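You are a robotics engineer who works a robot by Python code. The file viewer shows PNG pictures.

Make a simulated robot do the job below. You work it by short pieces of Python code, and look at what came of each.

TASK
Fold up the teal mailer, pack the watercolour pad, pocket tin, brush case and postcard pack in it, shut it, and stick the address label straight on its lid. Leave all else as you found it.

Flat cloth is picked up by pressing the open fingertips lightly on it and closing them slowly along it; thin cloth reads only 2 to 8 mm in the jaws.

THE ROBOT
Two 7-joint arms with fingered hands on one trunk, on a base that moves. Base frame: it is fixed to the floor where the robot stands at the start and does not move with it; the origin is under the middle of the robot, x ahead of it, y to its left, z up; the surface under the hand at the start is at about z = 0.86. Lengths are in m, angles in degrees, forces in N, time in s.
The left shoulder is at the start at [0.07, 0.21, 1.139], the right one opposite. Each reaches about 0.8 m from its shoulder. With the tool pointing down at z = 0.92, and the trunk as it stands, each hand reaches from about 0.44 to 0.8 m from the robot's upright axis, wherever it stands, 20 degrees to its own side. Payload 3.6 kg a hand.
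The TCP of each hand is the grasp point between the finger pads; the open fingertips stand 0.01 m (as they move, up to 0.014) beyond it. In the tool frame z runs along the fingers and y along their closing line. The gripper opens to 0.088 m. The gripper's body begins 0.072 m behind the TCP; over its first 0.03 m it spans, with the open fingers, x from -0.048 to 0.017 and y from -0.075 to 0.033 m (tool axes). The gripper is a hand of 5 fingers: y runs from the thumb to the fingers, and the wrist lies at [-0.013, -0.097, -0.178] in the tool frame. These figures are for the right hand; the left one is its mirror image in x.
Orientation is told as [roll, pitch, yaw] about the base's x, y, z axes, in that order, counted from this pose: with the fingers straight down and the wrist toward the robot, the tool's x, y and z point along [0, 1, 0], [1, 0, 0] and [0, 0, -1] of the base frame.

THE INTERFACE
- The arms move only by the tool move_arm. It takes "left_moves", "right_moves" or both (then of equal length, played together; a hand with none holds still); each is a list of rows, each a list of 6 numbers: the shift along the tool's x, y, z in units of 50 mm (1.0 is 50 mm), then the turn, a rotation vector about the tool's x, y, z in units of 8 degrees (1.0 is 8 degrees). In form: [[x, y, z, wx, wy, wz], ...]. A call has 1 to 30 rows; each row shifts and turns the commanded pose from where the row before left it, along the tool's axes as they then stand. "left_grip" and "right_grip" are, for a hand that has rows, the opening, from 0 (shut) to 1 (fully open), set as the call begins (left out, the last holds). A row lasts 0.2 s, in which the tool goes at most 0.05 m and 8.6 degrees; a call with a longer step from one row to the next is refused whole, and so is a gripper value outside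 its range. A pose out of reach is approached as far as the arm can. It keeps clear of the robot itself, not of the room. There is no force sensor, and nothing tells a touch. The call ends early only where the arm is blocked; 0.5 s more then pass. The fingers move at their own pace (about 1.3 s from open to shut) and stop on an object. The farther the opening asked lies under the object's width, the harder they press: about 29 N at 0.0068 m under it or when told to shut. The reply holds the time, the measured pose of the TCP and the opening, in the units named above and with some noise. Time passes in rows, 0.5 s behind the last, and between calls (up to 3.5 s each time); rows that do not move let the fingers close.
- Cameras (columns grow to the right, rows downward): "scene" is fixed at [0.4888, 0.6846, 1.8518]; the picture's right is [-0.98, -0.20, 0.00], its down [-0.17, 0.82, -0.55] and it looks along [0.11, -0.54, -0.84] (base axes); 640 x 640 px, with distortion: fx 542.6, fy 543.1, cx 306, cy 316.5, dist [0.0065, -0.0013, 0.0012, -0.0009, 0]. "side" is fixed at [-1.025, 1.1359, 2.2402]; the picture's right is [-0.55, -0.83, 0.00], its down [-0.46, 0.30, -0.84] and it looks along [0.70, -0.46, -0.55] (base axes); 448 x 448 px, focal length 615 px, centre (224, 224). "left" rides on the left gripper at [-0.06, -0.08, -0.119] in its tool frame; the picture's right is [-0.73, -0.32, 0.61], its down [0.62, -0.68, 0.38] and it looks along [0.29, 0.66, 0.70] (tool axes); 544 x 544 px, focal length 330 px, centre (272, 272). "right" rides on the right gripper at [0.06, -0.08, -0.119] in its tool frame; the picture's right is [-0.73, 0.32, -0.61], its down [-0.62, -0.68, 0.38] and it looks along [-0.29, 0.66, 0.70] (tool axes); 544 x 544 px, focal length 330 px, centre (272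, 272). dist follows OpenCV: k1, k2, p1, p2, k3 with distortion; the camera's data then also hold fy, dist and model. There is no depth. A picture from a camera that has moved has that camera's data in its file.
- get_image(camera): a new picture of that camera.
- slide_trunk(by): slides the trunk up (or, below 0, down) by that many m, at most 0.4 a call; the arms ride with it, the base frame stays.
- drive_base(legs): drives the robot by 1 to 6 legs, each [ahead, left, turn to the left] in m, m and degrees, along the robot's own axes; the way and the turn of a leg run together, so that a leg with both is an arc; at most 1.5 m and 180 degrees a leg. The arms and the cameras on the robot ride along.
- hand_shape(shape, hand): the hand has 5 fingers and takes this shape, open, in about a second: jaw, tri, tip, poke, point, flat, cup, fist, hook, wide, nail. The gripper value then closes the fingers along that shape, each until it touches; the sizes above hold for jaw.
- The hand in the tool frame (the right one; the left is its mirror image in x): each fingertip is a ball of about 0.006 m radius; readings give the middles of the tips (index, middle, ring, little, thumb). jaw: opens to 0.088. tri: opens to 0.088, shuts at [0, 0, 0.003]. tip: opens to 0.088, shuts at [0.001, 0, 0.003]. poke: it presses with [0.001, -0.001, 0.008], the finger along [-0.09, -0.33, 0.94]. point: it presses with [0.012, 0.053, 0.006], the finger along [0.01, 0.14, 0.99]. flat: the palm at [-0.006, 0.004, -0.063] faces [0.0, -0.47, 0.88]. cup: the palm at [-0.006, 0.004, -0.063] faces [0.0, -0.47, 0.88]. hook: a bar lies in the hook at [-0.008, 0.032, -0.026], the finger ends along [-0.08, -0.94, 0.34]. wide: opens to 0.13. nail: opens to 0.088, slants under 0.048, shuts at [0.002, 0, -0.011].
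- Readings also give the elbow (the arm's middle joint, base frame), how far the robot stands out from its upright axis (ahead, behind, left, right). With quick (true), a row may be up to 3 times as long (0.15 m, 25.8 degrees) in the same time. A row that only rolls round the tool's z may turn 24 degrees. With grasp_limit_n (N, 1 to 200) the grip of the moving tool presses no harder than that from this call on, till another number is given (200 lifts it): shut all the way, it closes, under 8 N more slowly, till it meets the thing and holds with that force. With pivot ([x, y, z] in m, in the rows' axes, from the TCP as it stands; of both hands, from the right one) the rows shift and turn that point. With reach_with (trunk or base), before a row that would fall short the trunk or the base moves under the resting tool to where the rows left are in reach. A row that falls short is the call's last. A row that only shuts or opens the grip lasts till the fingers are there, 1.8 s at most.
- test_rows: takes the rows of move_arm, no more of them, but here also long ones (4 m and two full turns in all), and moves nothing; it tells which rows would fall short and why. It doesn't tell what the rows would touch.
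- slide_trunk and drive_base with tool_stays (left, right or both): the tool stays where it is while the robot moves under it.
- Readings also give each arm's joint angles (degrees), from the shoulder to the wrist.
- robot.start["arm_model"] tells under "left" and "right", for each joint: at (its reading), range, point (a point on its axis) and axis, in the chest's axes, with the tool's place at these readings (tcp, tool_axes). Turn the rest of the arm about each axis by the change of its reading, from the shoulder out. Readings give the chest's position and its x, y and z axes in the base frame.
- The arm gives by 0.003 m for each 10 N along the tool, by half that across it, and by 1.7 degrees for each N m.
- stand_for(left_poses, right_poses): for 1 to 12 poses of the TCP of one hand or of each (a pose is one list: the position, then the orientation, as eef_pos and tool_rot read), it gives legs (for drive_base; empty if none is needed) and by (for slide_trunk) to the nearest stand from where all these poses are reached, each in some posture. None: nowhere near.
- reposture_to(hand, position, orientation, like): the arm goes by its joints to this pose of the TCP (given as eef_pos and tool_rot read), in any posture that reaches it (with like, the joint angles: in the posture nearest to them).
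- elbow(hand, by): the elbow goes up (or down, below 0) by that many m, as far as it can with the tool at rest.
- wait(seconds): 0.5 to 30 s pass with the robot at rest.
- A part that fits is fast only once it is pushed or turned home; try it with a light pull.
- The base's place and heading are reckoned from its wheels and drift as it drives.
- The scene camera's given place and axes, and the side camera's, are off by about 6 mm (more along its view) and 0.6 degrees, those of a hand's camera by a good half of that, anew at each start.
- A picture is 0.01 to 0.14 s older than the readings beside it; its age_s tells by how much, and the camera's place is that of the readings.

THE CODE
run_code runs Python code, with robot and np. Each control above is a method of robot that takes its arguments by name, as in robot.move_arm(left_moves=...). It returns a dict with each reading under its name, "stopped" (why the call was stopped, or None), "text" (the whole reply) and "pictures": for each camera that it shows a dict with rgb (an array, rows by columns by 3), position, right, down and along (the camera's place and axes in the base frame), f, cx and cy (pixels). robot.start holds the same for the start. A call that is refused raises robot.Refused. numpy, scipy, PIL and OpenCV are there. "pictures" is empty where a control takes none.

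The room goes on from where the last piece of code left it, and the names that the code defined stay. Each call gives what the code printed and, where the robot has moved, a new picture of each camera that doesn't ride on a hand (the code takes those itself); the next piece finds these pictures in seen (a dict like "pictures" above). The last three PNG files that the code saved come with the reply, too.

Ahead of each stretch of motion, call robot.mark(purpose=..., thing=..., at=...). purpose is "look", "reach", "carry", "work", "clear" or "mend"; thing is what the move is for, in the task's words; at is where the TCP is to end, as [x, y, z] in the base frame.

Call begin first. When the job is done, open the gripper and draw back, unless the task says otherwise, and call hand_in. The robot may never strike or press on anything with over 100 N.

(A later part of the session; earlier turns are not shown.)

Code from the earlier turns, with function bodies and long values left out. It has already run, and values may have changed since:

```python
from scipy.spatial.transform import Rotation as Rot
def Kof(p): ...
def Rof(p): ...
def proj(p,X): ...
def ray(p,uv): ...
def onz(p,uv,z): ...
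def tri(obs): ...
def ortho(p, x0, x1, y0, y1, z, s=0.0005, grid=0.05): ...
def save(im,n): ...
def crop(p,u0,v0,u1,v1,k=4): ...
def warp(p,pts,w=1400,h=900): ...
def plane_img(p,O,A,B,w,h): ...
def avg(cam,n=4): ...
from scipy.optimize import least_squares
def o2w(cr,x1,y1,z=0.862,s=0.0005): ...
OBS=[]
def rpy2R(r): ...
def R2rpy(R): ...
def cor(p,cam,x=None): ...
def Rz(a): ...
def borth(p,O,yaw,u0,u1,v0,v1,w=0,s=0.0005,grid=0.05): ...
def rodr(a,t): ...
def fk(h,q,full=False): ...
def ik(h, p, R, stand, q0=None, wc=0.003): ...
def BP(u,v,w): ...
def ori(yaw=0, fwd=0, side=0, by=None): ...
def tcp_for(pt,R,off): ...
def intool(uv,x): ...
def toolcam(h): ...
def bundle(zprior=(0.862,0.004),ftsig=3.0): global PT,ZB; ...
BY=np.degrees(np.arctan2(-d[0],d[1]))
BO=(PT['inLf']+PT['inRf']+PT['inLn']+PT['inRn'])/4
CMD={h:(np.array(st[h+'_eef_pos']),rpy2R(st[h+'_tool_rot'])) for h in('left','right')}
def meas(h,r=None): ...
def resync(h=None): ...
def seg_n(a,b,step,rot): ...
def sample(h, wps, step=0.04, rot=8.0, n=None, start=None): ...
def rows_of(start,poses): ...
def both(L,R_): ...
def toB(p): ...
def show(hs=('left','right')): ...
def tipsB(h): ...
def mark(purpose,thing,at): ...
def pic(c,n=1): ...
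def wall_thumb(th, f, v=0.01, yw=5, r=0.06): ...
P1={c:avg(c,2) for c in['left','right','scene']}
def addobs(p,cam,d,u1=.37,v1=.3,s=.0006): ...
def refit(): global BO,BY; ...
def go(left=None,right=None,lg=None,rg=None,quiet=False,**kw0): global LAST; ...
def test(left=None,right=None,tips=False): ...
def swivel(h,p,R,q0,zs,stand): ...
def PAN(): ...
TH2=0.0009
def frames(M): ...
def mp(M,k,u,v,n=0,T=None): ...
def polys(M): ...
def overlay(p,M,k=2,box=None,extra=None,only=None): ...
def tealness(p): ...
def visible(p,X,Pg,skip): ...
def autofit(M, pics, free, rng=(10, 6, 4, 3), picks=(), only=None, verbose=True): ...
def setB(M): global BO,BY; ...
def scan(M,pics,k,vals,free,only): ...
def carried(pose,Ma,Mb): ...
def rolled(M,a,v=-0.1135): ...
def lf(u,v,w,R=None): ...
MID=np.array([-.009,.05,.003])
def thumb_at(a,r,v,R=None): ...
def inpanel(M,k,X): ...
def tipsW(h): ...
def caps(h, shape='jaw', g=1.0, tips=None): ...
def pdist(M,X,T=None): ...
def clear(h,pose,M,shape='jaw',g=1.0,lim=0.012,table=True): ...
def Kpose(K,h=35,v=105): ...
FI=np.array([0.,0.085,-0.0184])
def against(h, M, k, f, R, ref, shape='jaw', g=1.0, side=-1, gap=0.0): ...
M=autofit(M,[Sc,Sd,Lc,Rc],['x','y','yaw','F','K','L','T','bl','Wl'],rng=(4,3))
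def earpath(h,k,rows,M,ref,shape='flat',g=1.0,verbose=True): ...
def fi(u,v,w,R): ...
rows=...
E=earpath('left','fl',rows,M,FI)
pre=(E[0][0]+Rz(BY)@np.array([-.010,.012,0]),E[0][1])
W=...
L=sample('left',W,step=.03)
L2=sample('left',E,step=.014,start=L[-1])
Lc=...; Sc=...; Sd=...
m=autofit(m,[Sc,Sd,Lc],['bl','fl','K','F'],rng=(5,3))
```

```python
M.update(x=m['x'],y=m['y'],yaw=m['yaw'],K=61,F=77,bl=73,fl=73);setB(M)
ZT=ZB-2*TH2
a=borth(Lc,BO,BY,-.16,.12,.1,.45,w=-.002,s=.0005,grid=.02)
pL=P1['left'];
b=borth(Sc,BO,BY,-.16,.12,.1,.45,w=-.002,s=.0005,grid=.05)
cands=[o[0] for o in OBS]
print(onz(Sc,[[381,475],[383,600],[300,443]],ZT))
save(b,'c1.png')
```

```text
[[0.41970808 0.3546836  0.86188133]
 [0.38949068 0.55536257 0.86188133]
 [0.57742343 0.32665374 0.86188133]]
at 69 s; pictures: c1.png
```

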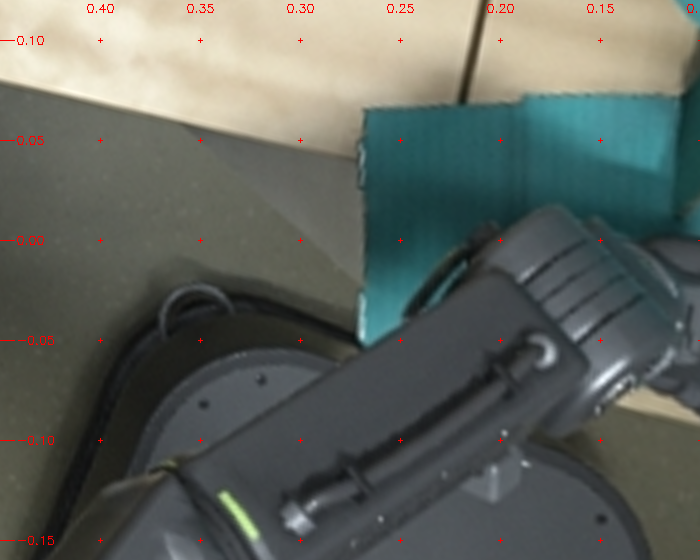

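```python
def midtip(h,g): return np.array([(.009 if h=='left' else -.009),.006+.044*g,.003])
def thumbtip(g): return np.array([0,-.007-.043*g,.001+.002*(1-g)])
def rollpose(h,M,A,B,C,r,u,yw,f,g=1.0,verbose=True):
    n='l' if h=='left' else 'r';sv=1 if h=='left' else -1
    m=dict(M);m['A'+n]=A;m['B'+n]=B;m['C'+n]=C
    if A>75: m['b'+n]=m['f'+n]=max(73,min(90,A))
    R=ori(-sv*yw,f);pz=against(h,m,'C'+n,(u,sv*(195.3+r)),R,midtip(h,g),'jaw',g)
    if verbose:
        t=toB(pz[0]+R@thumbtip(g));print((A,B,C),'mid',np.round(toB(pz[0]+R@midtip(h,g))*1000),'th',np.round(t*1000),against.info[0],against.info[1],clear(h,pz,m,'jaw',g,lim=.005,table=False))
    return pz
rows=[(0,0,0,58,-14,62,38),(15,0,0,58,-14,64,40),(30,0,0,58,-12,68,42),(45,0,0,57,-9,73,44),(60,2,2,57,-5,78,46),(75,4,4,56,-2,83,48),(90,6,6,56,0,87,50),(90,20,15,56,0,88,50),(90,35,25,56,0,88,48)]
E=[rollpose('left',M,*r) for r in rows]
W=[fi(-.028,.11,.04,ori(-92,0)),fi(-.02,.17,.055,ori(-84,5)),fi(-.02,.27,.075,ori(-70,22))]
L=sample('left',W,step=.035);print([clear('left',pz,M,'flat',lim=.004) for pz in L])
Re=ori(-62,38);MIL=midtip('left',1)
pre=[(tcp_for(BP(-.025,.292,.02),Re,MIL),Re),(tcp_for(BP(-.022,.282,-.014),Re,MIL),Re,.02)]
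L2=sample('left',pre,start=L[-1]);L3=sample('left',E,step=.02,start=L2[-1])
print([clear('left',pz,M,'jaw',lim=.004,table=False) for pz in [L[-1]]+L2+L3[:2]])
print(len(L),len(L2),len(L3),test(L+L2+L3))
```

```text
(0, 0, 0) mid [-14. 253. -26.] th [-60. 320. -86.] index [-40.0, 272.0, -7.0] Cl:index -0
(15, 0, 0) mid [-14. 253.  20.] th [-56. 319. -43.] index [-38.0, 273.0, -6.0] Cl:index -0
(30, 0, 0) mid [-12. 239.  61.] th [-49. 306.  -5.] index [-31.0, 265.0, -7.0] Cl:index -0
(45, 0, 0) mid [ -9. 218.  91.] th [-39. 285.  23.] index [-23.0, 250.0, -7.0] Cl:index -0
(60, 2, 2) mid [ -5. 186. 118.] th [-29. 254.  47.] index [-19.0, 252.0, -7.0] Cl:index -0
(75, 4, 4) mid [ -2. 148. 133.] th [-19. 215.  60.] index [-16.0, 251.0, -7.0] Cl:index -0
(90, 6, 6) mid [  0. 108. 137.] th [-12. 173.  62.] middle [0.0, 251.0, -6.0] Cl:middle -0
(90, 20, 15) mid [  0.  85. 130.] th [-11. 150.  55.] middle [0.0, 251.0, -6.0] Cl:middle -0
(90, 35, 25) mid [  0.  65. 113.] th [-11. 133.  40.] middle [-0.0, 251.0, -6.0] Cl:middle -0
['fl:middleP -7', 'fl:middle -5', '', '', '', '']
['', '', '', '', '', '', 'Cl:index 3', 'Cl:index -4']
6 5 17 True
at 72 s; pictures: scene, side
```

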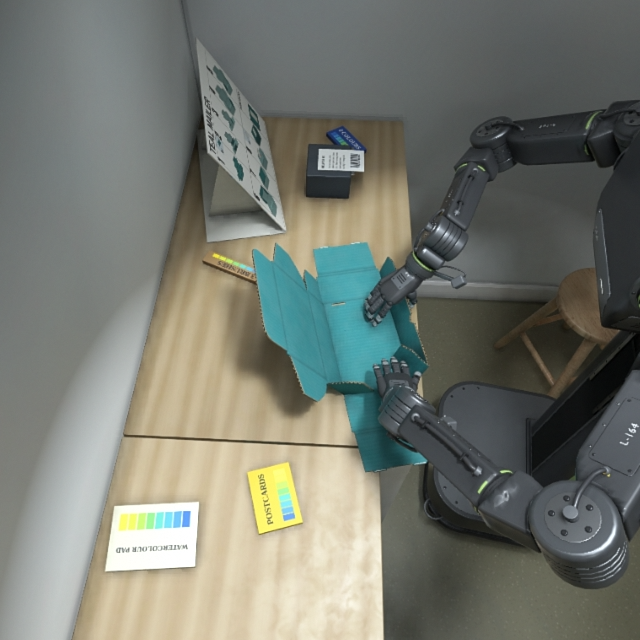

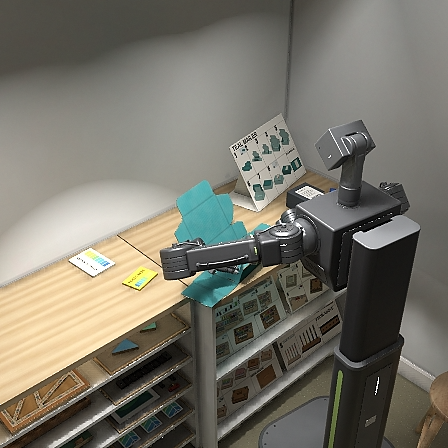

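```python
mark('reach','teal mailer left side wall',E[0][0])
go(L,quiet=True)
LAST=robot.hand_shape(shape='jaw',hand='left')
rows[0]=(0,0,0,61,-14,62,38);rows[1]=(15,0,0,59,-14,64,40)
E=[rollpose('left',M,*r,verbose=False) for r in rows]
pre=[(tcp_for(BP(-.025,.295,.015),Re,MIL),Re),(tcp_for(BP(-.022,.282,-.028),Re,MIL),Re,.025),(E[0][0]+[0,0,-.004],E[0][1],.015)]
L2=sample('left',pre)
ok=test(L2+sample('left',E[:7],step=.02,start=L2[-1])) and go(L2,lg=1.0)
print(np.round(tipsB('left')*1000))
Sc=pic('scene',1);Lc=pic('left');Rc=pic('right')
m=autofit(M,[Sc,Lc],['x','y','yaw','K','F','bl','fl','Al'],rng=(6,4,3))
save(np.hstack([overlay(Sc,m,4,(310,350,446,486)),overlay(Lc,m,1)]),'c1.png')
```

```text
left hand would fall short: row 1, 2, 3, 4, 5, 6, 17, 18, 19 (row 1: joint 3, 5 at its end (1 is at the shoulder); short by 0.012 m and 5.0 degrees; another posture of the arm reaches the last pose; with reach_with the robot looks for a place from which the rows are in reach)
[[-35. 292.  43.]
 [-20. 293.  43.]
 [ -7. 300.  47.]
 [  3. 312.  60.]
 [-66. 372.   8.]]
{'x': np.float64(0.4879), 'y': np.float64(0.0818), 'yaw': np.float64(21.9), 'K': np.float64(60.1), 'F': np.float64(79.3), 'bl': np.float64(73.0), 'fl': np.float64(73.0), 'Al': np.float64(-0.1)} n {'base': 3, 'F': 45, 'K': 15, 'L': 4, 'T': 37, 'Wl': 23, 'bl': 14, 'fl': 7, 'Al': 35, 'Cl': 43, 'Wr': 27, 'br': 14, 'fr': 18, 'Cr': 38, 'Ar': 2} med 0.48
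at 76 s; pictures: scene, side, c1.png
```

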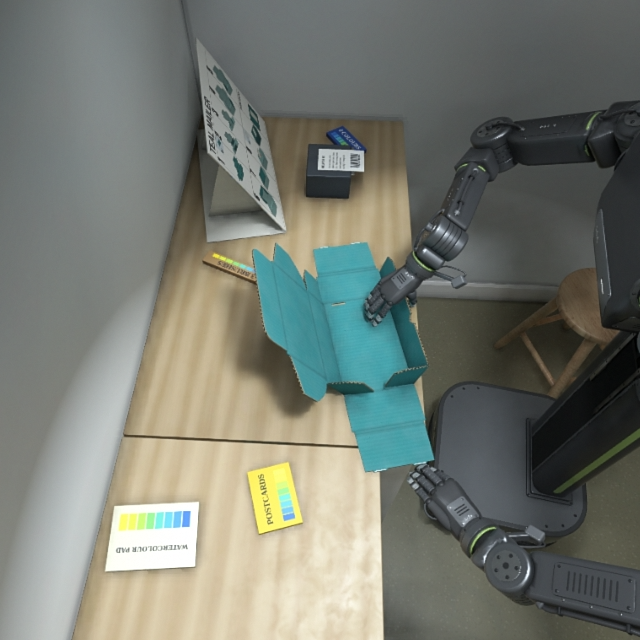

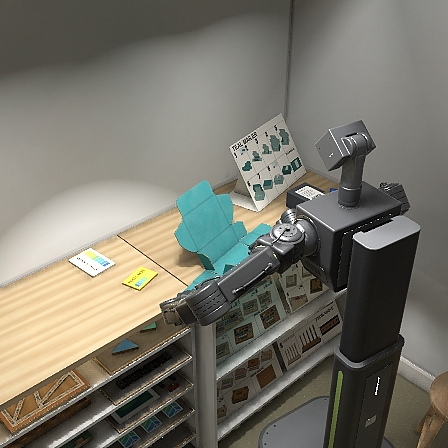

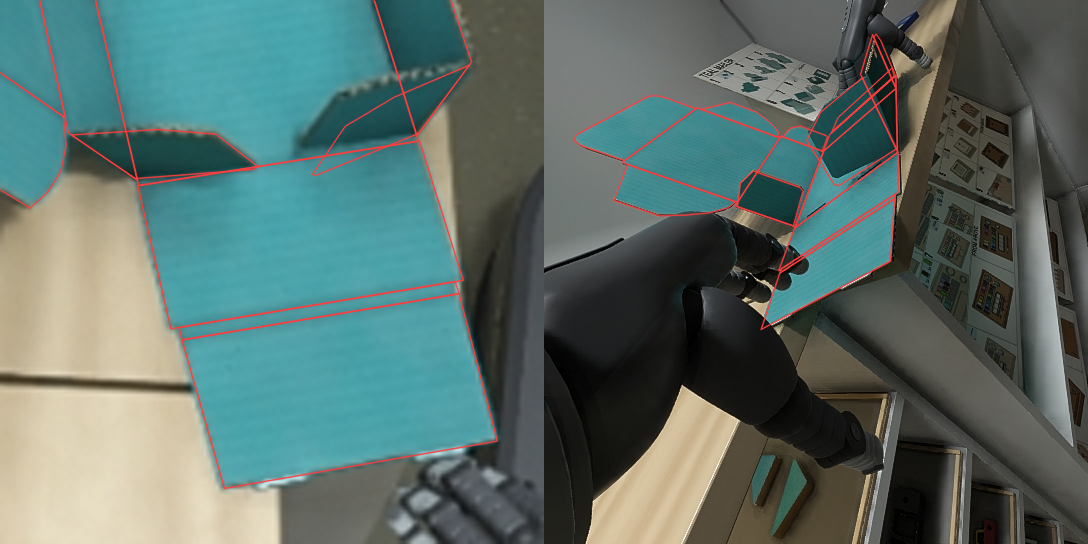

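```python
m['fl']=90;m=autofit(m,[Sc,Lc],['bl','fl','F','K'],rng=(5,3));M.update({k:m[k] for k in('x','y','yaw','K','F','bl','fl')});setB(M)
show(['left']);print(LAST['left_elbow'])
stand=(0.002,0.001,0,1.2386)
q0=LAST['left_joint angles'];z0=LAST['left_elbow'][2]
swivel('left',*meas('left'),q0,[z0,z0-.04,z0-.08,z0-.12,z0-.16,z0-.2],stand)
for i in(0,3,6,8):
    print(rows[i]);swivel('left',*E[i],[40,50,-50,90,110,-30,-60],[1.15,1.1,1.05,1.0],stand)
```

```text
{'bl': np.float64(73.0), 'fl': np.float64(90.0), 'F': np.float64(79.3), 'K': np.float64(60.1)} n {'base': 3, 'F': 44, 'K': 15, 'L': 4, 'T': 37, 'Wl': 23, 'bl': 13, 'fl': 7, 'Al': 35, 'Cl': 43, 'Wr': 26, 'br': 14, 'fr': 18, 'Cr': 38, 'Ar': 2} med 0.5
left B [-45.  337.5  25.8] err mm [-1.1  0.2 -0.3] deg [ 0.   0.3 -0. ] w 0.0836 q [95, 106, -138, 109, 165, -32, -116]
t 74.7 chest [0.0011, 0.0011, 1.2382] stopped None
[0.0022, 0.5082, 1.2121]
1.2121 [  95.  106. -138.  108.  165.  -32. -116.] [ 0.    0.51 -0.03]
1.1721 [ 113.  114. -147.  108.  144.  -37.  -99.] [-0.03  0.5  -0.07]
1.1320999999999999 [ 124.  123. -149.  108.  128.  -44.  -87.] [-0.05  0.48 -0.11]
1.0920999999999998 [ 133.  131. -148.  108.  116.  -53.  -80.] [-0.06  0.45 -0.15]
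1.0521 [ 140.  139. -146.  108.  107.  -63.  -76.] [-0.06  0.42 -0.19]
1.0121 [ 148.  148. -142.  108.   98.  -74.  -73.] [-0.05  0.39 -0.23]
(0, 0, 0, 61, -14, 62, 38)
1.15 [ 175.  102. -238.   94.  223.  -45. -172.] [ 0.07  0.51 -0.09]
1.1 [ 144.  119. -189.   94.  182.  -37. -143.] [ 0.    0.48 -0.14]
1.05 [ 143.  135. -173.   94.  147.  -42. -117.] [-0.04  0.43 -0.19]
1.0 [ 148.  151. -159.   94.  120.  -55. -100.] [-0.05  0.37 -0.24]
(45, 0, 0, 57, -9, 73, 44)
1.15 [ -46.   71.    7.  107.  179.  -40. -131.] [ 0.02  0.5  -0.09]
1.1 [ -40.   58.   13.  107.  154.  -43. -110.] [-0.01  0.47 -0.14]
1.05 [-35.  45.  19. 107. 134. -51. -95.] [-0.03  0.43 -0.19]
1.0 [-27.  31.  26. 107. 118. -64. -84.] [-0.03  0.38 -0.24]
(90, 6, 6, 56, 0, 87, 50)
1.15 [  23.   75.  -57.  105.  187.  -41. -131.] [ 0.12  0.5  -0.09]
1.1 [  -2.   65.  -24.  105.  162.  -42. -111.] [ 0.09  0.48 -0.14]
1.05 [ -8.  53.  -8. 105. 141. -48. -95.] [ 0.07  0.45 -0.19]
1.0 [ -9.  39.   4. 105. 123. -60. -82.] [ 0.06  0.4  -0.24]
(90, 35, 25, 56, 0, 88, 48)
1.15 [  47.   70.  -86.  103.  196.  -36. -139.] [ 0.17  0.49 -0.09]
1.1 [  17.   65.  -47.  103.  168.  -36. -117.] [ 0.13  0.48 -0.14]
1.05 [  2.  54. -23. 103. 142. -42. -97.] [ 0.1   0.45 -0.19]
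1.0 [ -3.  40.  -7. 103. 121. -53. -83.] [ 0.08  0.4  -0.24]
at 76 s; pictures: none, as the robot has not moved
```

```python
def jpath(h,qa,qb,shape='jaw',g=1.0,n=9):
    o=np.array([stand[0],stand[1],stand[3]])
    for t in np.linspace(0,1,n):
        pp,RR,pts,_=fk(h,np.array(qa)+(np.array(qb)-qa)*t,True);N,X,r=caps(h,shape,g);W=X@RR.T+pp+o
        print(np.round(toB(pp+o+RR@midtip(h,g))*1000),'low',round((W[:,2]-r).min()-ZT,3),np.round(pts[3]+o,2),clear(h,(pp+o,RR),M,shape,g,table=False))
pA=(tcp_for(BP(-.03,.31,.06),ori(-66,34),MIL),ori(-66,34))
qb,e,mg,el=ik('left',*pA,stand,[-35,45,19,107,134,-51,-95]);print(np.round(qb),e,mg)
jpath('left',np.array(q0),qb)
for yw,f in[(62,38),(70,30),(75,25)]:
    pz=rollpose('left',M,0,0,0,61,-14,yw,f);swivel('left',*pz,[-35,45,19,107,134,-51,-95],[1.08,1.04,1.0],stand)
```

```text
[-42.  34.  37. 105. 120. -63. -87.] 3.962424554019667e-05 17.776652363030337
[-21. 296.  42.] low 0.002 [0.   0.51 1.21] 
[ -9. 256.  67.] low 0.031 [0.05 0.52 1.23] 
[-14. 193.  82.] low 0.043 [0.1  0.52 1.22] 
[-32. 130.  96.] low 0.049 [0.13 0.51 1.18] 
[-46.  85. 113.] low 0.056 [0.14 0.49 1.14] 
[-45.  74. 127.] low 0.059 [0.12 0.47 1.09] 
[-28. 105. 123.] low 0.05 [0.07 0.45 1.05] 
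[-13. 184.  97.] low 0.025 [0.   0.43 1.03] 
[-30. 310.  60.] low 0.001 [-0.08  0.4   1.04] 
(0, 0, 0) mid [-14. 256. -23.] th [-60. 323. -83.] index [-38.0, 271.0, -7.0] Cl:index -0
1.08 [ -38.   55.   -2.   94.  167.  -38. -131.] [-0.02  0.46 -0.16]
1.04 [ -36.   42.   10.   94.  141.  -44. -113.] [-0.04  0.42 -0.2 ]
1.0 [ -32.   29.   21.   94.  120.  -55. -100.] [-0.05  0.37 -0.24]
(0, 0, 0) mid [-14. 256. -26.] th [-52. 336. -74.] index [-35.0, 272.0, -7.0] Cl:index -0
1.08 [ -36.   55.    4.   95.  142.  -42. -109.] [-0.01  0.46 -0.16]
1.04 [-33.  43.  13.  95. 123. -51. -98.] [-0.03  0.43 -0.2 ]
1.0 [-28.  31.  23.  95. 108. -63. -91.] [-0.03  0.38 -0.24]
(0, 0, 0) mid [-14. 256. -28.] th [-46. 342. -68.] index [-33.0, 272.0, -7.0] Cl:index -0
1.08 [ -33.   56.    5.   95.  131.  -46. -100.] [-0.    0.47 -0.16]
1.04 [-30.  45.  14.  95. 115. -56. -92.] [-0.02  0.43 -0.2 ]
1.0 [-25.  33.  23.  95. 102. -68. -87.] [-0.02  0.39 -0.24]
at 76 s; pictures: none, as the robot has not moved
```

```python
for yw,f in[(72,22),(80,22),(88,22),(80,28)]:
    pz=rollpose('left',M,0,0,0,60,-18,yw,f);swivel('left',*pz,q0,[1.22,1.18,1.14],stand)
for f in(25,32,38):
    pz=rollpose('left',M,90,6,6,56,0,87,f);swivel('left',*pz,[80,70,-110,100,150,-30,-100],[1.25,1.2,1.1],stand)
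```

```text
(0, 0, 0) mid [-18. 255. -34.] th [-55. 341. -70.] indexP [-40.0, 276.0, -4.0] Cl:indexP -0
1.22 [  96.   74. -168.   99.  234.  -40. -174.] [ 0.16  0.5  -0.02]
1.18 [  -4.   83.  -52.   99.  194.  -29. -146.] [ 0.08  0.51 -0.06]
1.14 [ -35.   72.   -9.   99.  159.  -30. -118.] [ 0.03  0.5  -0.1 ]
(0, 0, 0) mid [-18. 255. -30.] th [-43. 346. -66.] index [-36.0, 275.0, -4.0] Cl:index -0
1.22 [  95.   73. -165.   94.  219.  -43. -163.] [ 0.17  0.5  -0.02]
1.18 [  16.   83.  -69.   94.  183.  -36. -137.] [ 0.09  0.51 -0.06]
1.14 [ -26.   73.  -16.   94.  154.  -39. -116.] [ 0.05  0.5  -0.1 ]
(0, 0, 0) mid [-18. 255. -30.] th [-30. 348. -66.] little [9.0, 273.0, -5.0] Cl:little -0
1.22 [  94.   68. -165.   88.  214.  -49. -160.] [ 0.19  0.49 -0.02]
1.18 [  43.   81.  -96.   88.  179.  -44. -135.] [ 0.12  0.51 -0.06]
1.14 [ -10.   75.  -30.   88.  153.  -47. -118.] [ 0.07  0.5  -0.1 ]
(0, 0, 0) mid [-18. 255. -25.] th [-42. 342. -71.] index [-36.0, 274.0, -5.0] Cl:index -0
1.22 [  93.   55. -183.   90.  246.  -66. -178.] [ 0.24  0.46 -0.02]
1.18 [  83.   27. -208.   90.  277.  -97. -183.] [ 0.33  0.36 -0.06]
1.14 [  74.   15. -220.   90.  292. -111. -179.] [ 0.34  0.31 -0.1 ]
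(90, 6, 6) mid [  0. 108. 137.] th [-14. 198.  97.] middle [-0.0, 251.0, -6.0] Cl:middle -0
1.25 [ 115.   79. -145.  117.  167.  -23. -100.] [0.15 0.51 0.01]
1.2 [ 46.  83. -70. 117. 138. -28. -76.] [ 0.12  0.51 -0.04]
1.1 [ -2.  64.  -8. 117. 109. -48. -55.] [ 0.09  0.48 -0.14]
(90, 6, 6) mid [  0. 108. 137.] th [-13. 193.  86.] middle [-0.0, 251.0, -6.0] Cl:middle -0
1.25 [ 113.   77. -150.  114.  194.  -27. -128.] [0.16 0.51 0.01]
1.2 [  51.   82.  -80.  114.  162.  -28. -101.] [ 0.12  0.51 -0.04]
1.1 [ -5.  64.  -9. 114. 121. -43. -69.] [ 0.08  0.48 -0.14]
(90, 6, 6) mid [  0. 108. 137.] th [-13. 187.  77.] middle [-0.0, 251.0, -6.0] Cl:middle -0
1.25 [ 111.   74. -153.  112.  210.  -35. -145.] [0.17 0.5  0.01]
1.2 [  60.   81.  -93.  112.  182.  -31. -121.] [ 0.13  0.51 -0.04]
1.1 [ -6.  65. -12. 112. 134. -41. -82.] [ 0.08  0.49 -0.14]
at 76 s; pictures: none, as the robot has not moved
```

```python
for (u,v,w,yw,f) in[(-.01,.27,.05,85,8),(-.01,.25,.05,88,8),(0,.24,.05,90,5)]:
    R=ori(-yw,f);pz=(tcp_for(BP(u,v,w),R,MIL),R);print((u,v,w,yw,f),test(sample('left',[pz])))
    swivel('left',*pz,[90,80,-120,100,140,-35,-90],[1.24,1.18,1.1,1.04],stand)
```

```text
(-0.01, 0.27, 0.05, 85, 8) True
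1.24 [ 55.  96. -91. 109. 140. -37. -90.] [0.06 0.52 0.  ]
1.18 [ 127.  105. -151.  109.  120.  -49.  -76.] [ 0.03  0.51 -0.06]
1.1 [ 147.  121. -156.  109.  103.  -66.  -68.] [ 0.01  0.48 -0.14]
1.04 [ 158.  134. -153.  109.   92.  -81.  -66.] [ 0.01  0.44 -0.2 ]
(-0.01, 0.25, 0.05, 88, 8) True
1.24 [ 24.  94. -59. 109. 140. -37. -90.] [0.08 0.52 0.  ]
1.18 [ 136.  102. -161.  109.  120.  -48.  -76.] [ 0.05  0.51 -0.06]
1.1 [ 152.  119. -162.  109.  103.  -66.  -68.] [ 0.03  0.48 -0.14]
1.04 [ 161.  133. -158.  109.   92.  -81.  -66.] [ 0.03  0.44 -0.2 ]
(0, 0.24, 0.05, 90, 5) True
1.24 [ 151.   86. -184.  108.  134.  -38.  -83.] [0.1  0.52 0.  ]
1.18 [ 153.  100. -175.  108.  116.  -50.  -72.] [ 0.07  0.51 -0.06]
1.1 [ 160.  118. -169.  108.  100.  -68.  -65.] [ 0.05  0.48 -0.14]
1.04 [ 167.  132. -163.  108.   89.  -83.  -64.] [ 0.05  0.44 -0.2 ]
at 79 s; pictures: scene, side
```

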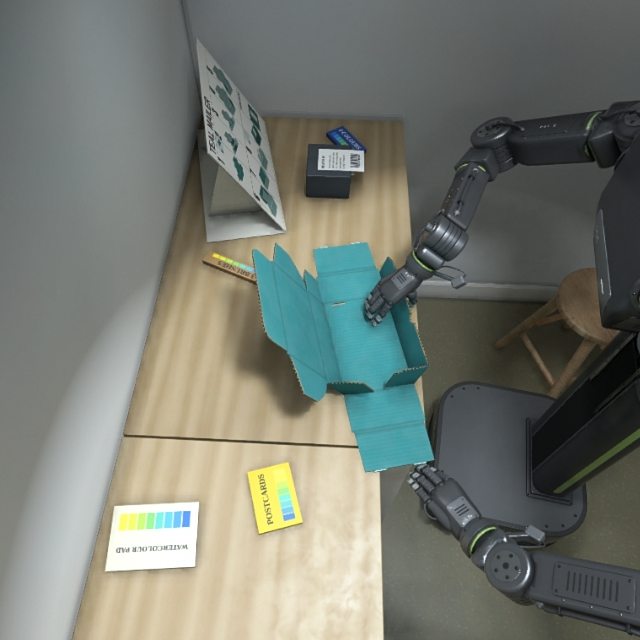

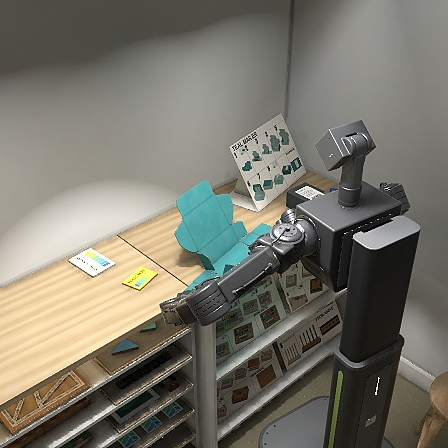

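```python
def ttext(left=None,right=None):
    L,R_,n=both(left,right);k=max(1,int(np.ceil(n/30)));idx=sorted(set(list(range(n-1,-1,-k))));kw={}
    if L: kw['left_moves']=rows_of(CMD['left'],[L[i] for i in idx])
    if R_: kw['right_moves']=rows_of(CMD['right'],[R_[i] for i in idx])
    t=robot.test_rows(**kw)['text']
    return 'ok' if 'every row is in reach' in t else ' '.join(l for l in t.split('\n') if 'fingertips' not in l)[:130]
def entry_path(yw,f,f2):
    rws=[(0,0,0,60,-18,yw,f),(15,0,0,59,-17,yw,f),(30,0,0,58,-14,yw+(87-yw)*.2,f),(45,0,0,57,-10,yw+(87-yw)*.4,f+(f2-f)*.2),(60,2,2,57,-5,yw+(87-yw)*.6,f+(f2-f)*.5),(75,4,4,56,-2,yw+(87-yw)*.8,f+(f2-f)*.8),(90,6,6,56,0,87,f2)]
    E=[rollpose('left',M,*r,verbose=False) for r in rws];R=E[0][1];d=Rz(BY)@np.array([-.004,.028,-.004])
    A=sample('left',[(E[0][0]+d,R,.025),(E[0][0]+[0,0,-.004],R,.015)]);return A,sample('left',E,step=.02,start=A[-1])
for yw in(50,60,70,80,90):
    for f in(12,20,26):
        A,B=entry_path(yw,f,20);print(yw,f,len(A),ttext(A+B))
```

```text
50 12 6 left hand would fall short: row 2, 3, 4, 6 (row 2: joint 3, 5 at its end (1 is at the shoulder); short by 0.025 m and 5.0 degrees;
50 20 6 left hand would fall short: row 1, 2, 3, 4, 6 (row 1: joint 3, 5 at its end (1 is at the shoulder); short by 0.007 m and 1.0 degre
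50 26 6 left hand would fall short: row 1, 2, 3, 4, 5, 6 (row 1: joint 3, 5 at its end (1 is at the shoulder); short by 0.01 m and 2.0 deg
60 12 6 left hand would fall short: row 2, 3, 4, 6 (row 2: joint 3, 5 at its end (1 is at the shoulder); short by 0.021 m and 3.0 degrees;
60 20 6 left hand would fall short: row 1, 2, 3, 4, 6 (row 1: joint 3, 5 at its end (1 is at the shoulder); short by 0.006 m and 1.0 degre
60 26 6 left hand would fall short: row 1, 2, 3, 4, 5, 6 (row 1: joint 3, 5 at its end (1 is at the shoulder); short by 0.01 m and 1.0 deg
70 12 6 left hand would fall short: row 2, 3, 4, 6 (row 2: joint 3, 5 at its end (1 is at the shoulder); short by 0.018 m and 2.0 degrees;
70 20 6 left hand would fall short: row 1, 2, 3, 4, 6 (row 1: joint 3, 5 at its end (1 is at the shoulder); short by 0.006 m and 0.0 degre
70 26 6 left hand would fall short: row 1, 2, 3, 4, 5, 6 (row 1: joint 3, 5 at its end (1 is at the shoulder); short by 0.009 m and 1.0 de
80 12 6 left hand would fall short: row 2, 3, 4, 6 (row 2: joint 3, 5 at its end (1 is at the shoulder); short by 0.017 m and 3.0 degrees;
80 20 5 left hand would fall short: row 1, 2, 3, 4, 5 (row 1: joint 3, 5 at its end (1 is at the shoulder); short by 0.01 m and 1.0 degree
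80 26 5 left hand would fall short: row 1, 2, 3, 4, 5 (row 1: joint 3, 5 at its end (1 is at the shoulder); short by 0.013 m and 2.0 degre
90 12 6 left hand would fall short: row 2, 3, 4, 6 (row 2: joint 3, 5 at its end (1 is at the shoulder); short by 0.018 m and 5.0 degrees;
90 20 5 left hand would fall short: row 1, 2, 3, 4, 5 (row 1: joint 3, 5 at its end (1 is at the shoulder); short by 0.01 m and 2.0 degree
90 26 6 left hand would fall short: row 1, 2, 3, 4, 5, 6 (row 1: joint 3, 5 at its end (1 is at the shoulder); short by 0.01 m and 2.0 deg
at 88 s; pictures: scene, side
```

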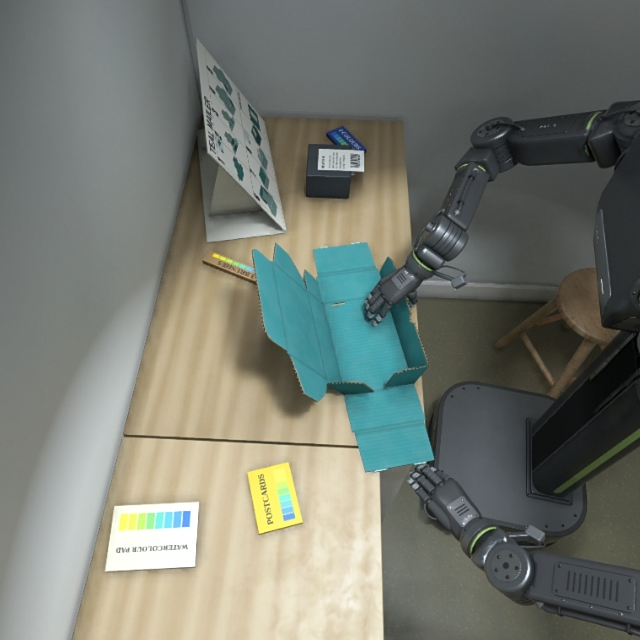

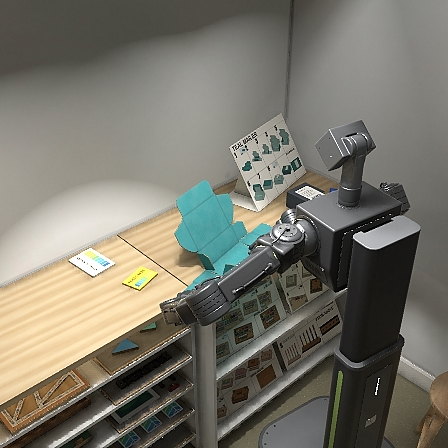

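```python
def ikz(h,p,R,q0,z):
    Rs=Rz(stand[2]);pc=Rs.T@(np.array(p)-np.array([stand[0],stand[1],stand[3]]));Rc=Rs.T@R
    def res(q):
        pp,RR,pts,_=fk(h,q,True);return np.r_[pp-pc,0.2*Rot.from_matrix(RR@Rc.T).as_rotvec(),.3*(pts[3][2]+stand[3]-z)]
    return least_squares(res,np.array(q0,float)).x
for (u,v,w,yw,f,z) in[(-.02,.31,.05,76,22,1.15),(-.02,.31,.05,76,22,1.10)]:
    R=ori(-yw,f);pz=(tcp_for(BP(u,v,w),R,MIL),R);qb=ikz('left',*pz,[-26,73,-16,94,154,-39,-116],z);print(np.round(qb));jpath('left',np.array(q0),qb,n=6)
for (u,v,w,yw,f) in[(0,.19,.06,90,10),(0.0,.2,.05,92,18),(0.0,.21,.04,90,20)]:
    R=ori(-yw,f);pz=(tcp_for(BP(u,v,w),R,MIL),R);print((u,v,w,yw,f),ttext(sample('left',[pz])),clear('left',pz,M,table=False))
    swivel('left',*pz,[90,75,-120,100,140,-35,-90],[1.24,1.18,1.1,1.04],stand)
```

```text
[-58.  63.  33. 103. 136. -50. -95.]
[-21. 296.  42.] low 0.002 [0.   0.51 1.21] 
[ -8. 270.  61.] low 0.028 [0.06 0.52 1.24] 
[-16. 209.  63.] low 0.028 [0.1  0.52 1.22] 
[-27. 172.  63.] low 0.018 [0.1  0.51 1.17] 
[-23. 200.  58.] low 0.008 [0.05 0.5  1.14] 
[-20. 310.  50.] low 0.01 [-0.03  0.49  1.15] 
[-46.  53.  33. 103. 121. -60. -86.]
[-21. 296.  42.] low 0.002 [0.   0.51 1.21] 
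[ -8. 252.  68.] low 0.035 [0.07 0.52 1.23] 
[-20. 179.  77.] low 0.039 [0.11 0.51 1.2 ] 
[-31. 138.  84.] low 0.035 [0.11 0.5  1.14] 
[-20. 175.  75.] low 0.022 [0.05 0.48 1.1 ] 
[-20. 310.  50.] low 0.01 [-0.04  0.46  1.1 ] 
(0, 0.19, 0.06, 90, 10) ok 
1.24 [ 116.   82. -150.  110.  141.  -32.  -86.] [0.13 0.51 0.  ]
1.18 [  0.  81. -25. 110. 119. -43. -70.] [ 0.09  0.51 -0.06]
1.1 [-12.  64.   1. 110. 102. -61. -62.] [ 0.07  0.49 -0.14]
1.04 [-10.  49.  10. 110.  91. -76. -60.] [ 0.06  0.45 -0.2 ]
(0.0, 0.2, 0.05, 92, 18) ok 
1.24 [ 111.   79. -154.  102.  170.  -37. -116.] [0.14 0.51 0.  ]
1.18 [  7.  82. -37. 102. 140. -43. -94.] [ 0.1   0.51 -0.06]
1.1 [-14.  64.  -1. 102. 116. -59. -79.] [ 0.06  0.49 -0.14]
1.04 [-12.  49.  10. 102. 102. -74. -73.] [ 0.06  0.45 -0.2 ]
(0.0, 0.21, 0.04, 90, 20) left hand would fall short: row 2, 3 (row 2: joint 3, 5 at its end (1 is at the shoulder); short by 0.008 m and 2.0 degrees; anoth 
1.24 [ 111.   78. -158.  101.  181.  -37. -127.] [0.14 0.51 0.  ]
1.18 [   3.   82.  -37.  101.  147.  -42. -101.] [ 0.09  0.51 -0.06]
1.1 [-17.  64.  -0. 101. 120. -57. -83.] [ 0.05  0.49 -0.14]
1.04 [-15.  49.  11. 101. 104. -71. -77.] [ 0.04  0.44 -0.2 ]
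at 90 s; pictures: scene, side
```

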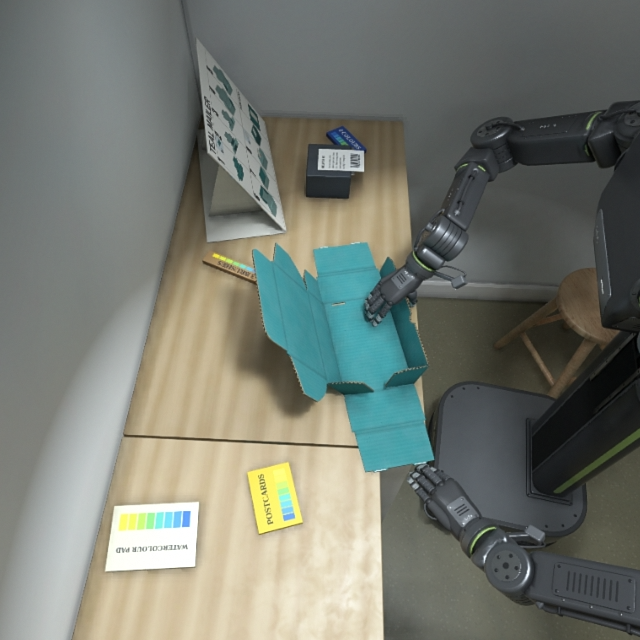

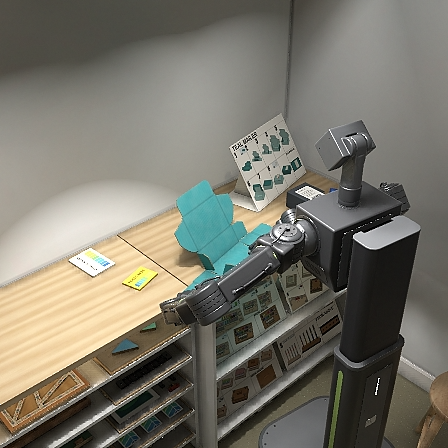

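```python
R=ori(-88,10);pz=(tcp_for(BP(0,.185,.06),R,MIL),R)
L=sample('left',[pz],step=.03);print([clear('left',q,M,lim=.006) for q in L])
mark('mend','teal mailer left side wall',pz[0])
if test(L) and go(L,lg=1.0):
    print(LAST['left_elbow'])
    LAST=robot.elbow(hand='left',by=round(1.06-LAST['left_elbow'][2],3));show();print(LAST['left_elbow'])
```

```text
['', '', '', '']
left B [-11.4 233.4  54.4] err mm [-0.7 -1.1  0.1] deg [ 0.2  0.3 -0.1] w 0.0817 q [87, 86, -118, 112, 130, -32, -75]
t 92.2 chest [0.0017, 0.0009, 1.2382] stopped None
[0.1174, 0.5133, 1.2229]
left B [-11.6 233.2  54.1] err mm [-0.8 -1.2 -0.2] deg [0.1 0.3 0. ] w 0.0817 q [-13, 66, -1, 112, 102, -56, -59]
right B [-73.1 -56.6  10.1] err mm [2.1 2.3 5.7] deg [ 0.7 -1.  -0.2] w 0.0803 q [51, 32, -82, 112, 30, -61, 44]
t 95.0 chest [0.0014, 0.0007, 1.2386] stopped None
[0.0695, 0.4908, 1.1127]
at 95 s; pictures: scene, side
```

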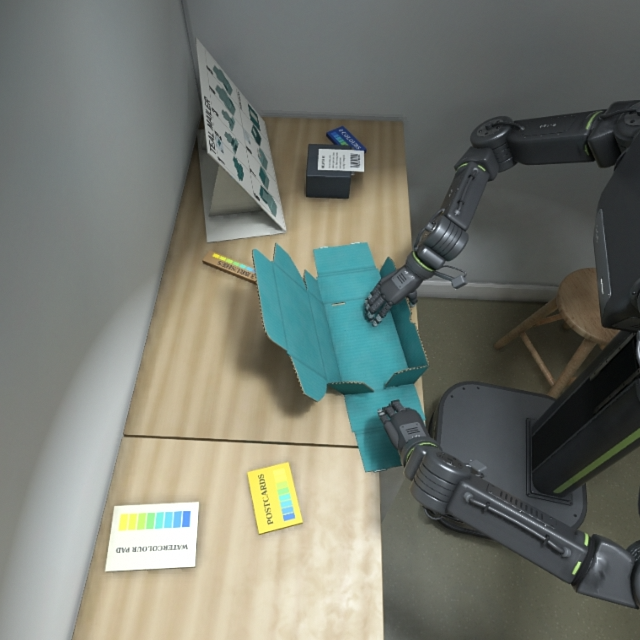

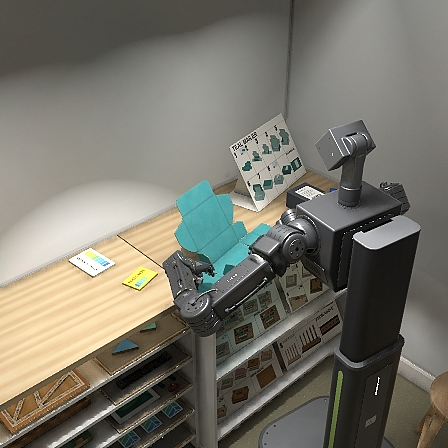

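```python
M['fl']=83
rows=[(0,0,0,60,-16,70,34),(15,0,0,59,-15,71,36),(30,0,0,58,-13,73,39),(45,0,0,57,-10,76,42),(60,2,2,57,-7,80,44),(75,4,4,56,-5,84,46),(88,6,6,56,-4,87,48)]
E=[rollpose('left',M,*r,verbose=False) for r in rows];Re=E[0][1]
pre=[(tcp_for(BP(-.022,.285,.035),ori(-73,28),MIL),ori(-73,28)),(tcp_for(BP(-.022,.286,-.028),Re,MIL),Re,.03),(E[0][0]+[0,0,-.004],Re,.015)]
L2=sample('left',pre);L3=sample('left',E,step=.02,start=L2[-1])
print([clear('left',q,M,lim=.005,table=False) for q in L2],len(L2),len(L3))
if test(L2+L3):
    mark('reach','teal mailer left side wall',L2[-1][0])
    if go(L2):
        print(np.round(tipsB('left')*1000));Lc0=pic('left')
        L3=sample('left',E,step=.02)
        mark('work','teal mailer left side wall',L3[-1][0])
        if test(L3): go(L3);show(['right'])
Sc=pic('scene',1);Lc=pic('left');Rc=pic('right');Sd=pic('side')
m=dict(M);m.update(Al=88,Bl=6,Cl=6,bl=88,fl=88)
m=autofit(m,[Sc,Sd],['x','y','yaw','K','F'])
save(np.hstack([overlay(Sc,m,4,(310,310,446,446)),overlay(Lc,m,1),overlay(Rc,m,1)]),'c1.png')
```

```text
['', '', '', '', '', '', '', 'Cl:index 3'] 8 13
left B [-39.4 293.1 -55.3] err mm [-0.2  0.4 -1.4] deg [-0.1  0.1 -0.2] w 0.0817 q [-29, 35, 17, 91, 119, -59, -100]
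t 99.4 chest [0.0004, 0.0013, 1.2395] stopped None
[[-30. 251. -29.]
 [-16. 255. -30.]
 [ -3. 262. -27.]
 [  5. 276. -15.]
 [-53. 332. -84.]]
left B [-16.6 148.4 101.7] err mm [-1.8  0.8 -0.2] deg [ 0.2  0.1 -0. ] w 0.0798 q [-11, 42, 5, 107, 123, -58, -81]
t 103.1 chest [0.0007, 0.0005, 1.2402] stopped None
right B [-73.2 -56.8  10. ] err mm [2.  2.2 5.6] deg [ 0.7 -1.  -0.2] w 0.0868 q [51, 32, -82, 112, 30, -61, 44]
t 103.1 chest [0.0007, 0.0005, 1.2402] stopped None
{'x': np.float64(0.4878), 'y': np.float64(0.0813), 'yaw': np.float64(22.0), 'K': np.float64(60.1), 'F': np.float64(80.0)} n {'base': 30, 'F': 23, 'K': 6, 'L': 7, 'T': 55, 'Wl': 49, 'bl': 5, 'fl': 9, 'Al': 29, 'Cl': 6, 'Wr': 42, 'br': 21, 'fr': 11, 'Cr': 54, 'Ar': 2} med 0.28
at 104 s; pictures: scene, side, c1.png
```

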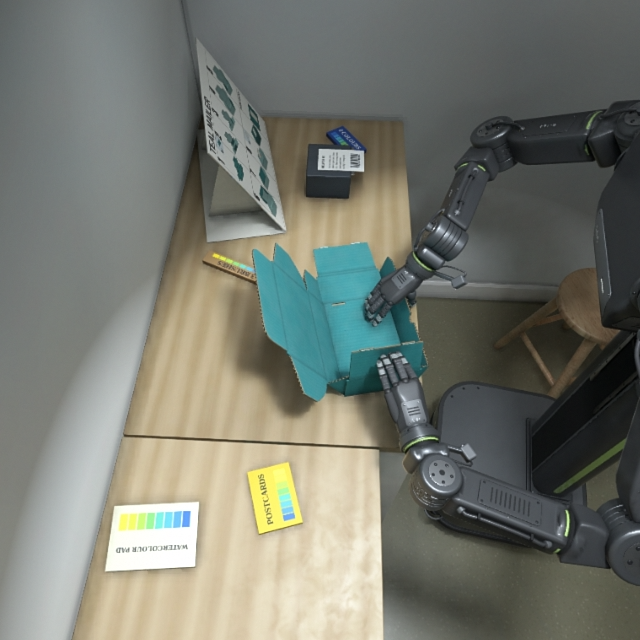

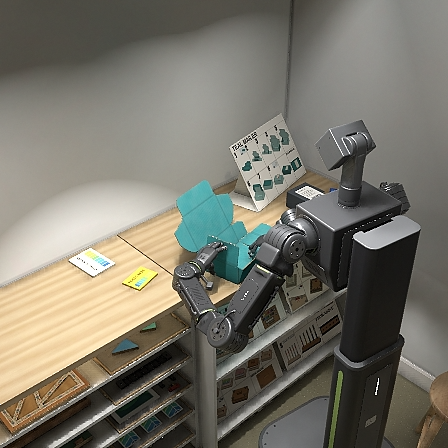

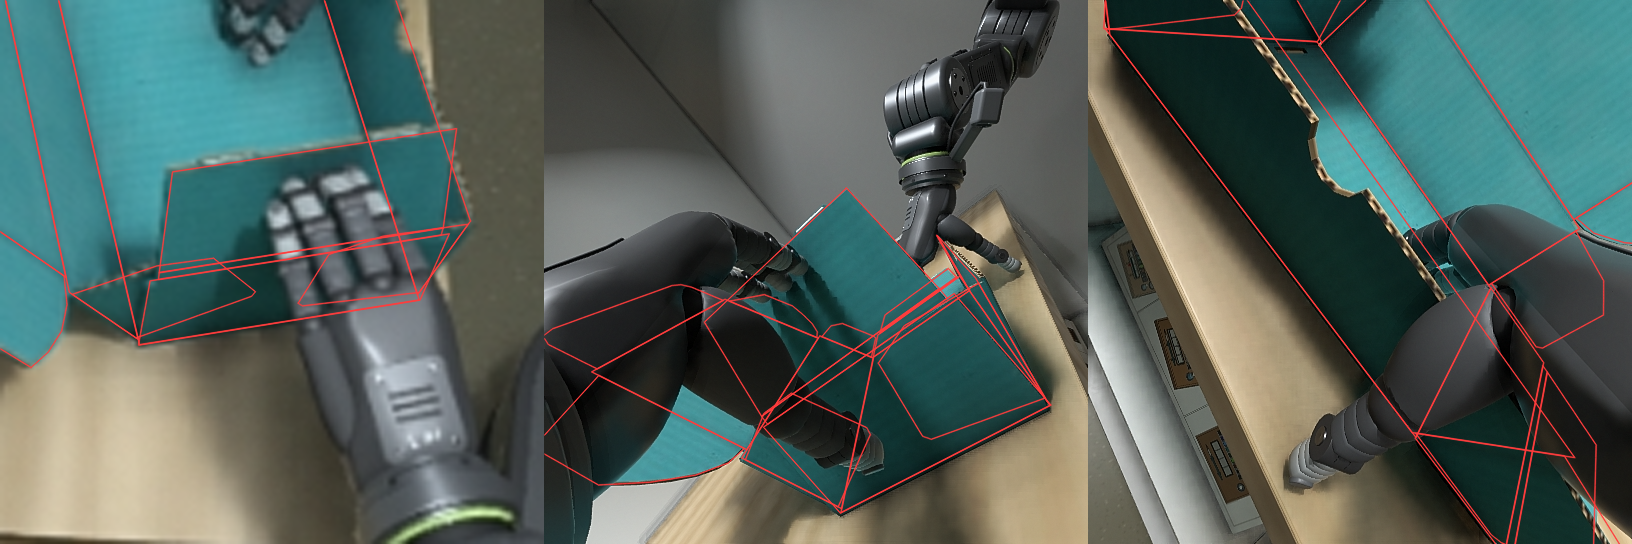

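```python
M.update(x=m['x'],y=m['y'],yaw=m['yaw'],F=80,K=60);setB(M)
rows=[(90,15,15,56,-4,88,48),(90,28,25,56,-4,88,46),(90,40,38,56,-4,88,42)]
E=[rollpose('left',M,*r) for r in rows]
L=sample('left',E,step=.012)
pr,Rr=CMD['right'];R_=sample('right',[(pr+Rr@np.array([0,.044*.25,0]),Rr)],n=2)
mark('work','teal mailer left side wall',L[-1][0])
if test(L,R_): go(L,R_,rg=.75)
Sc=pic('scene',2);Lc=pic('left');Rc=pic('right');Sd=pic('side')
m=dict(M);m.update(Al=90,Bl=40,Cl=38,bl=90,fl=90,F=86)
m=autofit(m,[Sc,Sd],['x','y','yaw','K','F'])
save(np.hstack([overlay(Sc,m,4,(300,310,436,446),only=['base','F','K']),overlay(Lc,m,1,only=['base','F','Al']),overlay(Rc,m,1,only=['base','F','K'])]),'c1.png')
```

```text
(90, 15, 15) mid [ -4.  89. 132.] th [-15. 158.  59.] middle [-4.0, 251.0, -6.0] Cl:middle -0
(90, 28, 25) mid [ -4.  70. 119.] th [-15. 140.  49.] middle [-4.0, 251.0, -6.0] Cl:middle -0
(90, 40, 38) mid [-4. 56. 97.] th [-16. 131.  32.] middle [-4.0, 251.0, -6.0] Cl:middle -0
left B [-14.4  97.5  66.7] err mm [-0.   2.6  0.5] deg [-0.6 -0.3 -0.2] w 0.0805 q [-3, 41, -8, 105, 113, -52, -77]
right B [-62.4 -52.5   8.7] err mm [2.1 2.6 4.5] deg [ 0.7 -0.7 -0.2] w 0.0372 q [51, 31, -81, 109, 31, -61, 43]
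t 106.3 chest [0.0011, 0.0014, 1.2386] stopped None
{'x': np.float64(0.4876), 'y': np.float64(0.0809), 'yaw': np.float64(22.1), 'K': np.float64(60.6), 'F': np.float64(89.9)} n {'base': 22, 'F': 20, 'K': 8, 'L': 7, 'T': 54, 'Wl': 47, 'bl': 7, 'Al': 29, 'Cl': 10, 'Wr': 44, 'br': 21, 'fr': 11, 'Cr': 54, 'Ar': 2} med 0.25
at 108 s; pictures: scene, side, c1.png
```

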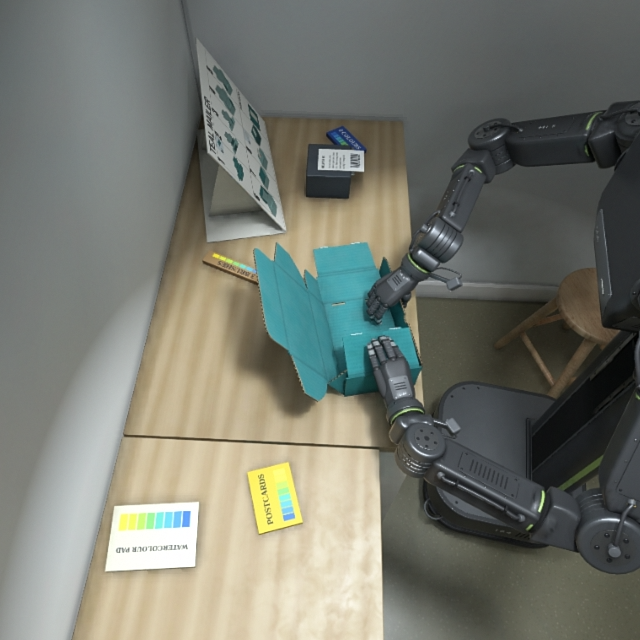

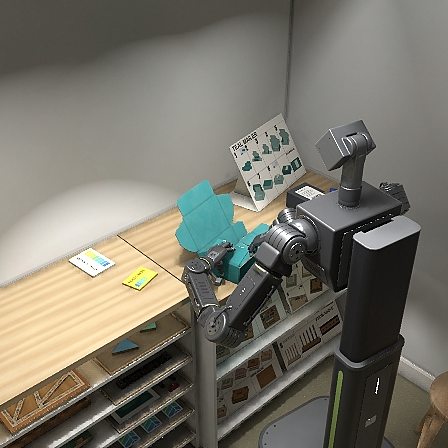

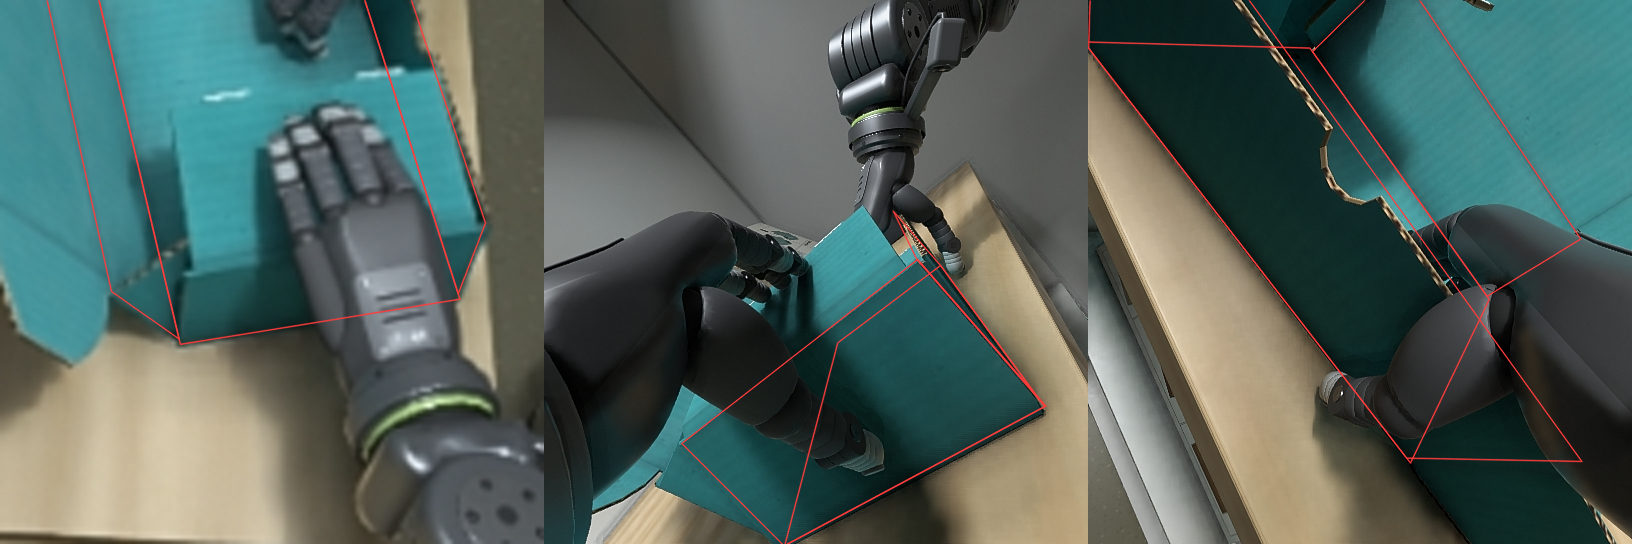

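```python
M.update(x=m['x'],y=m['y'],yaw=m['yaw'],K=60.5,F=88,Al=90,Bl=25,Cl=50,bl=105,fl=90);setB(M)
def hookpose(K,yw=10,f=8,gap=0.):
    mm_=dict(M);mm_['K']=K;R=ori(yw,f)
    pz=against('right',mm_,'Wr',(250,-140),R,midtip('right',1),'jaw',1.0,gap=gap)
    return pz,mm_
for K in(60.5,70,80,88):
    pz,mm_=hookpose(K);print(K,np.round(toB(pz[0]+pz[1]@MID)*1000),against.info,clear('right',pz,mm_,lim=.008))
```

```text
60.5 [ 229. -140.  115.] (np.str_('thumb'), [191.0, -148.0, 1.0]) Wr:thumb -7
70 [ 171. -140.  152.] (np.str_('indexP'), [278.0, -130.0, -5.0]) Wr:indexP -0
80 [ 131. -140.  169.] (np.str_('index'), [277.0, -129.0, -6.0]) Wr:index -0
88 [ 102. -140.  176.] (np.str_('index'), [275.0, -128.0, -7.0]) Wr:index -0
at 108 s; pictures: none, as the robot has not moved
```

```python
def hookpose(K,yw,f,g,a=258,v=-133,gap=0.):
    mm_=dict(M);mm_['K']=K;R=ori(yw,f);ref=midtip('right',g);N,X,r=caps('right','jaw',g);T=frames(mm_);n=-T['Wr'][0][:,2]
    p=tcp_for(mp(mm_,'Wr',a,v),R,ref);fing=np.array([not(s.startswith('th')) for s in N])
    for d in np.arange(.05,0,-.0005):
        D=pdist(mm_,X@R.T+p+n*d,T);dd=np.minimum(D['Wr'],D['L'])-r
        if dd[fing].min()<=gap: break
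    hookpose.info=(N[fing][dd[fing].argmin()],round(d*1000,1))
    return (p+n*d,R),mm_
for yw,f,g in[(15,0,.45),(15,-8,.45)]:
    H=[]
    for K in(60.5,70,80,88):
        pz,mm_=hookpose(K,yw,f+(K-60)*.3,g);H.append(pz);print(K,np.round(toB(pz[0]+pz[1]@midtip('right',g))*1000),hookpose.info,clear('right',pz,mm_,g=g,lim=.008))
    up=(CMD['right'][0]+[0,0,.1],CMD['right'][1]);ab=(H[0][0]+Rz(BY)@np.array([.012,0,.04]),H[0][1])
    R_=sample('right',[up,ab]+H);print(ttext(None,R_),np.round(ik('right',*H[0],stand,LAST['right_joint angles'])[0]))
```

```text
60.5 [ 181. -133.  151.] (np.str_('index'), np.float64(19.5)) L:indexP 7, Wr:index -0
70 [ 152. -133.  168.] (np.str_('index'), np.float64(17.0)) Wr:index -0
80 [ 118. -133.  180.] (np.str_('index'), np.float64(14.0)) Wr:index -0
88 [  91. -133.  185.] (np.str_('index'), np.float64(12.5)) Wr:index -0
ok [ 84.   9. -88.  51.  80. -51.   7.]
60.5 [ 178. -133.  153.] (np.str_('index'), np.float64(16.5)) L:indexP 6, Wr:index -0
70 [ 149. -133.  169.] (np.str_('index'), np.float64(14.0)) L:indexP 8, Wr:index -0
80 [ 116. -133.  180.] (np.str_('index'), np.float64(12.0)) Wr:index -0
88 [  89. -133.  185.] (np.str_('index'), np.float64(10.5)) Wr:index -0
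ok [ 88.   1. -93.  37.  92. -58.  -1.]
at 111 s; pictures: scene, side
```

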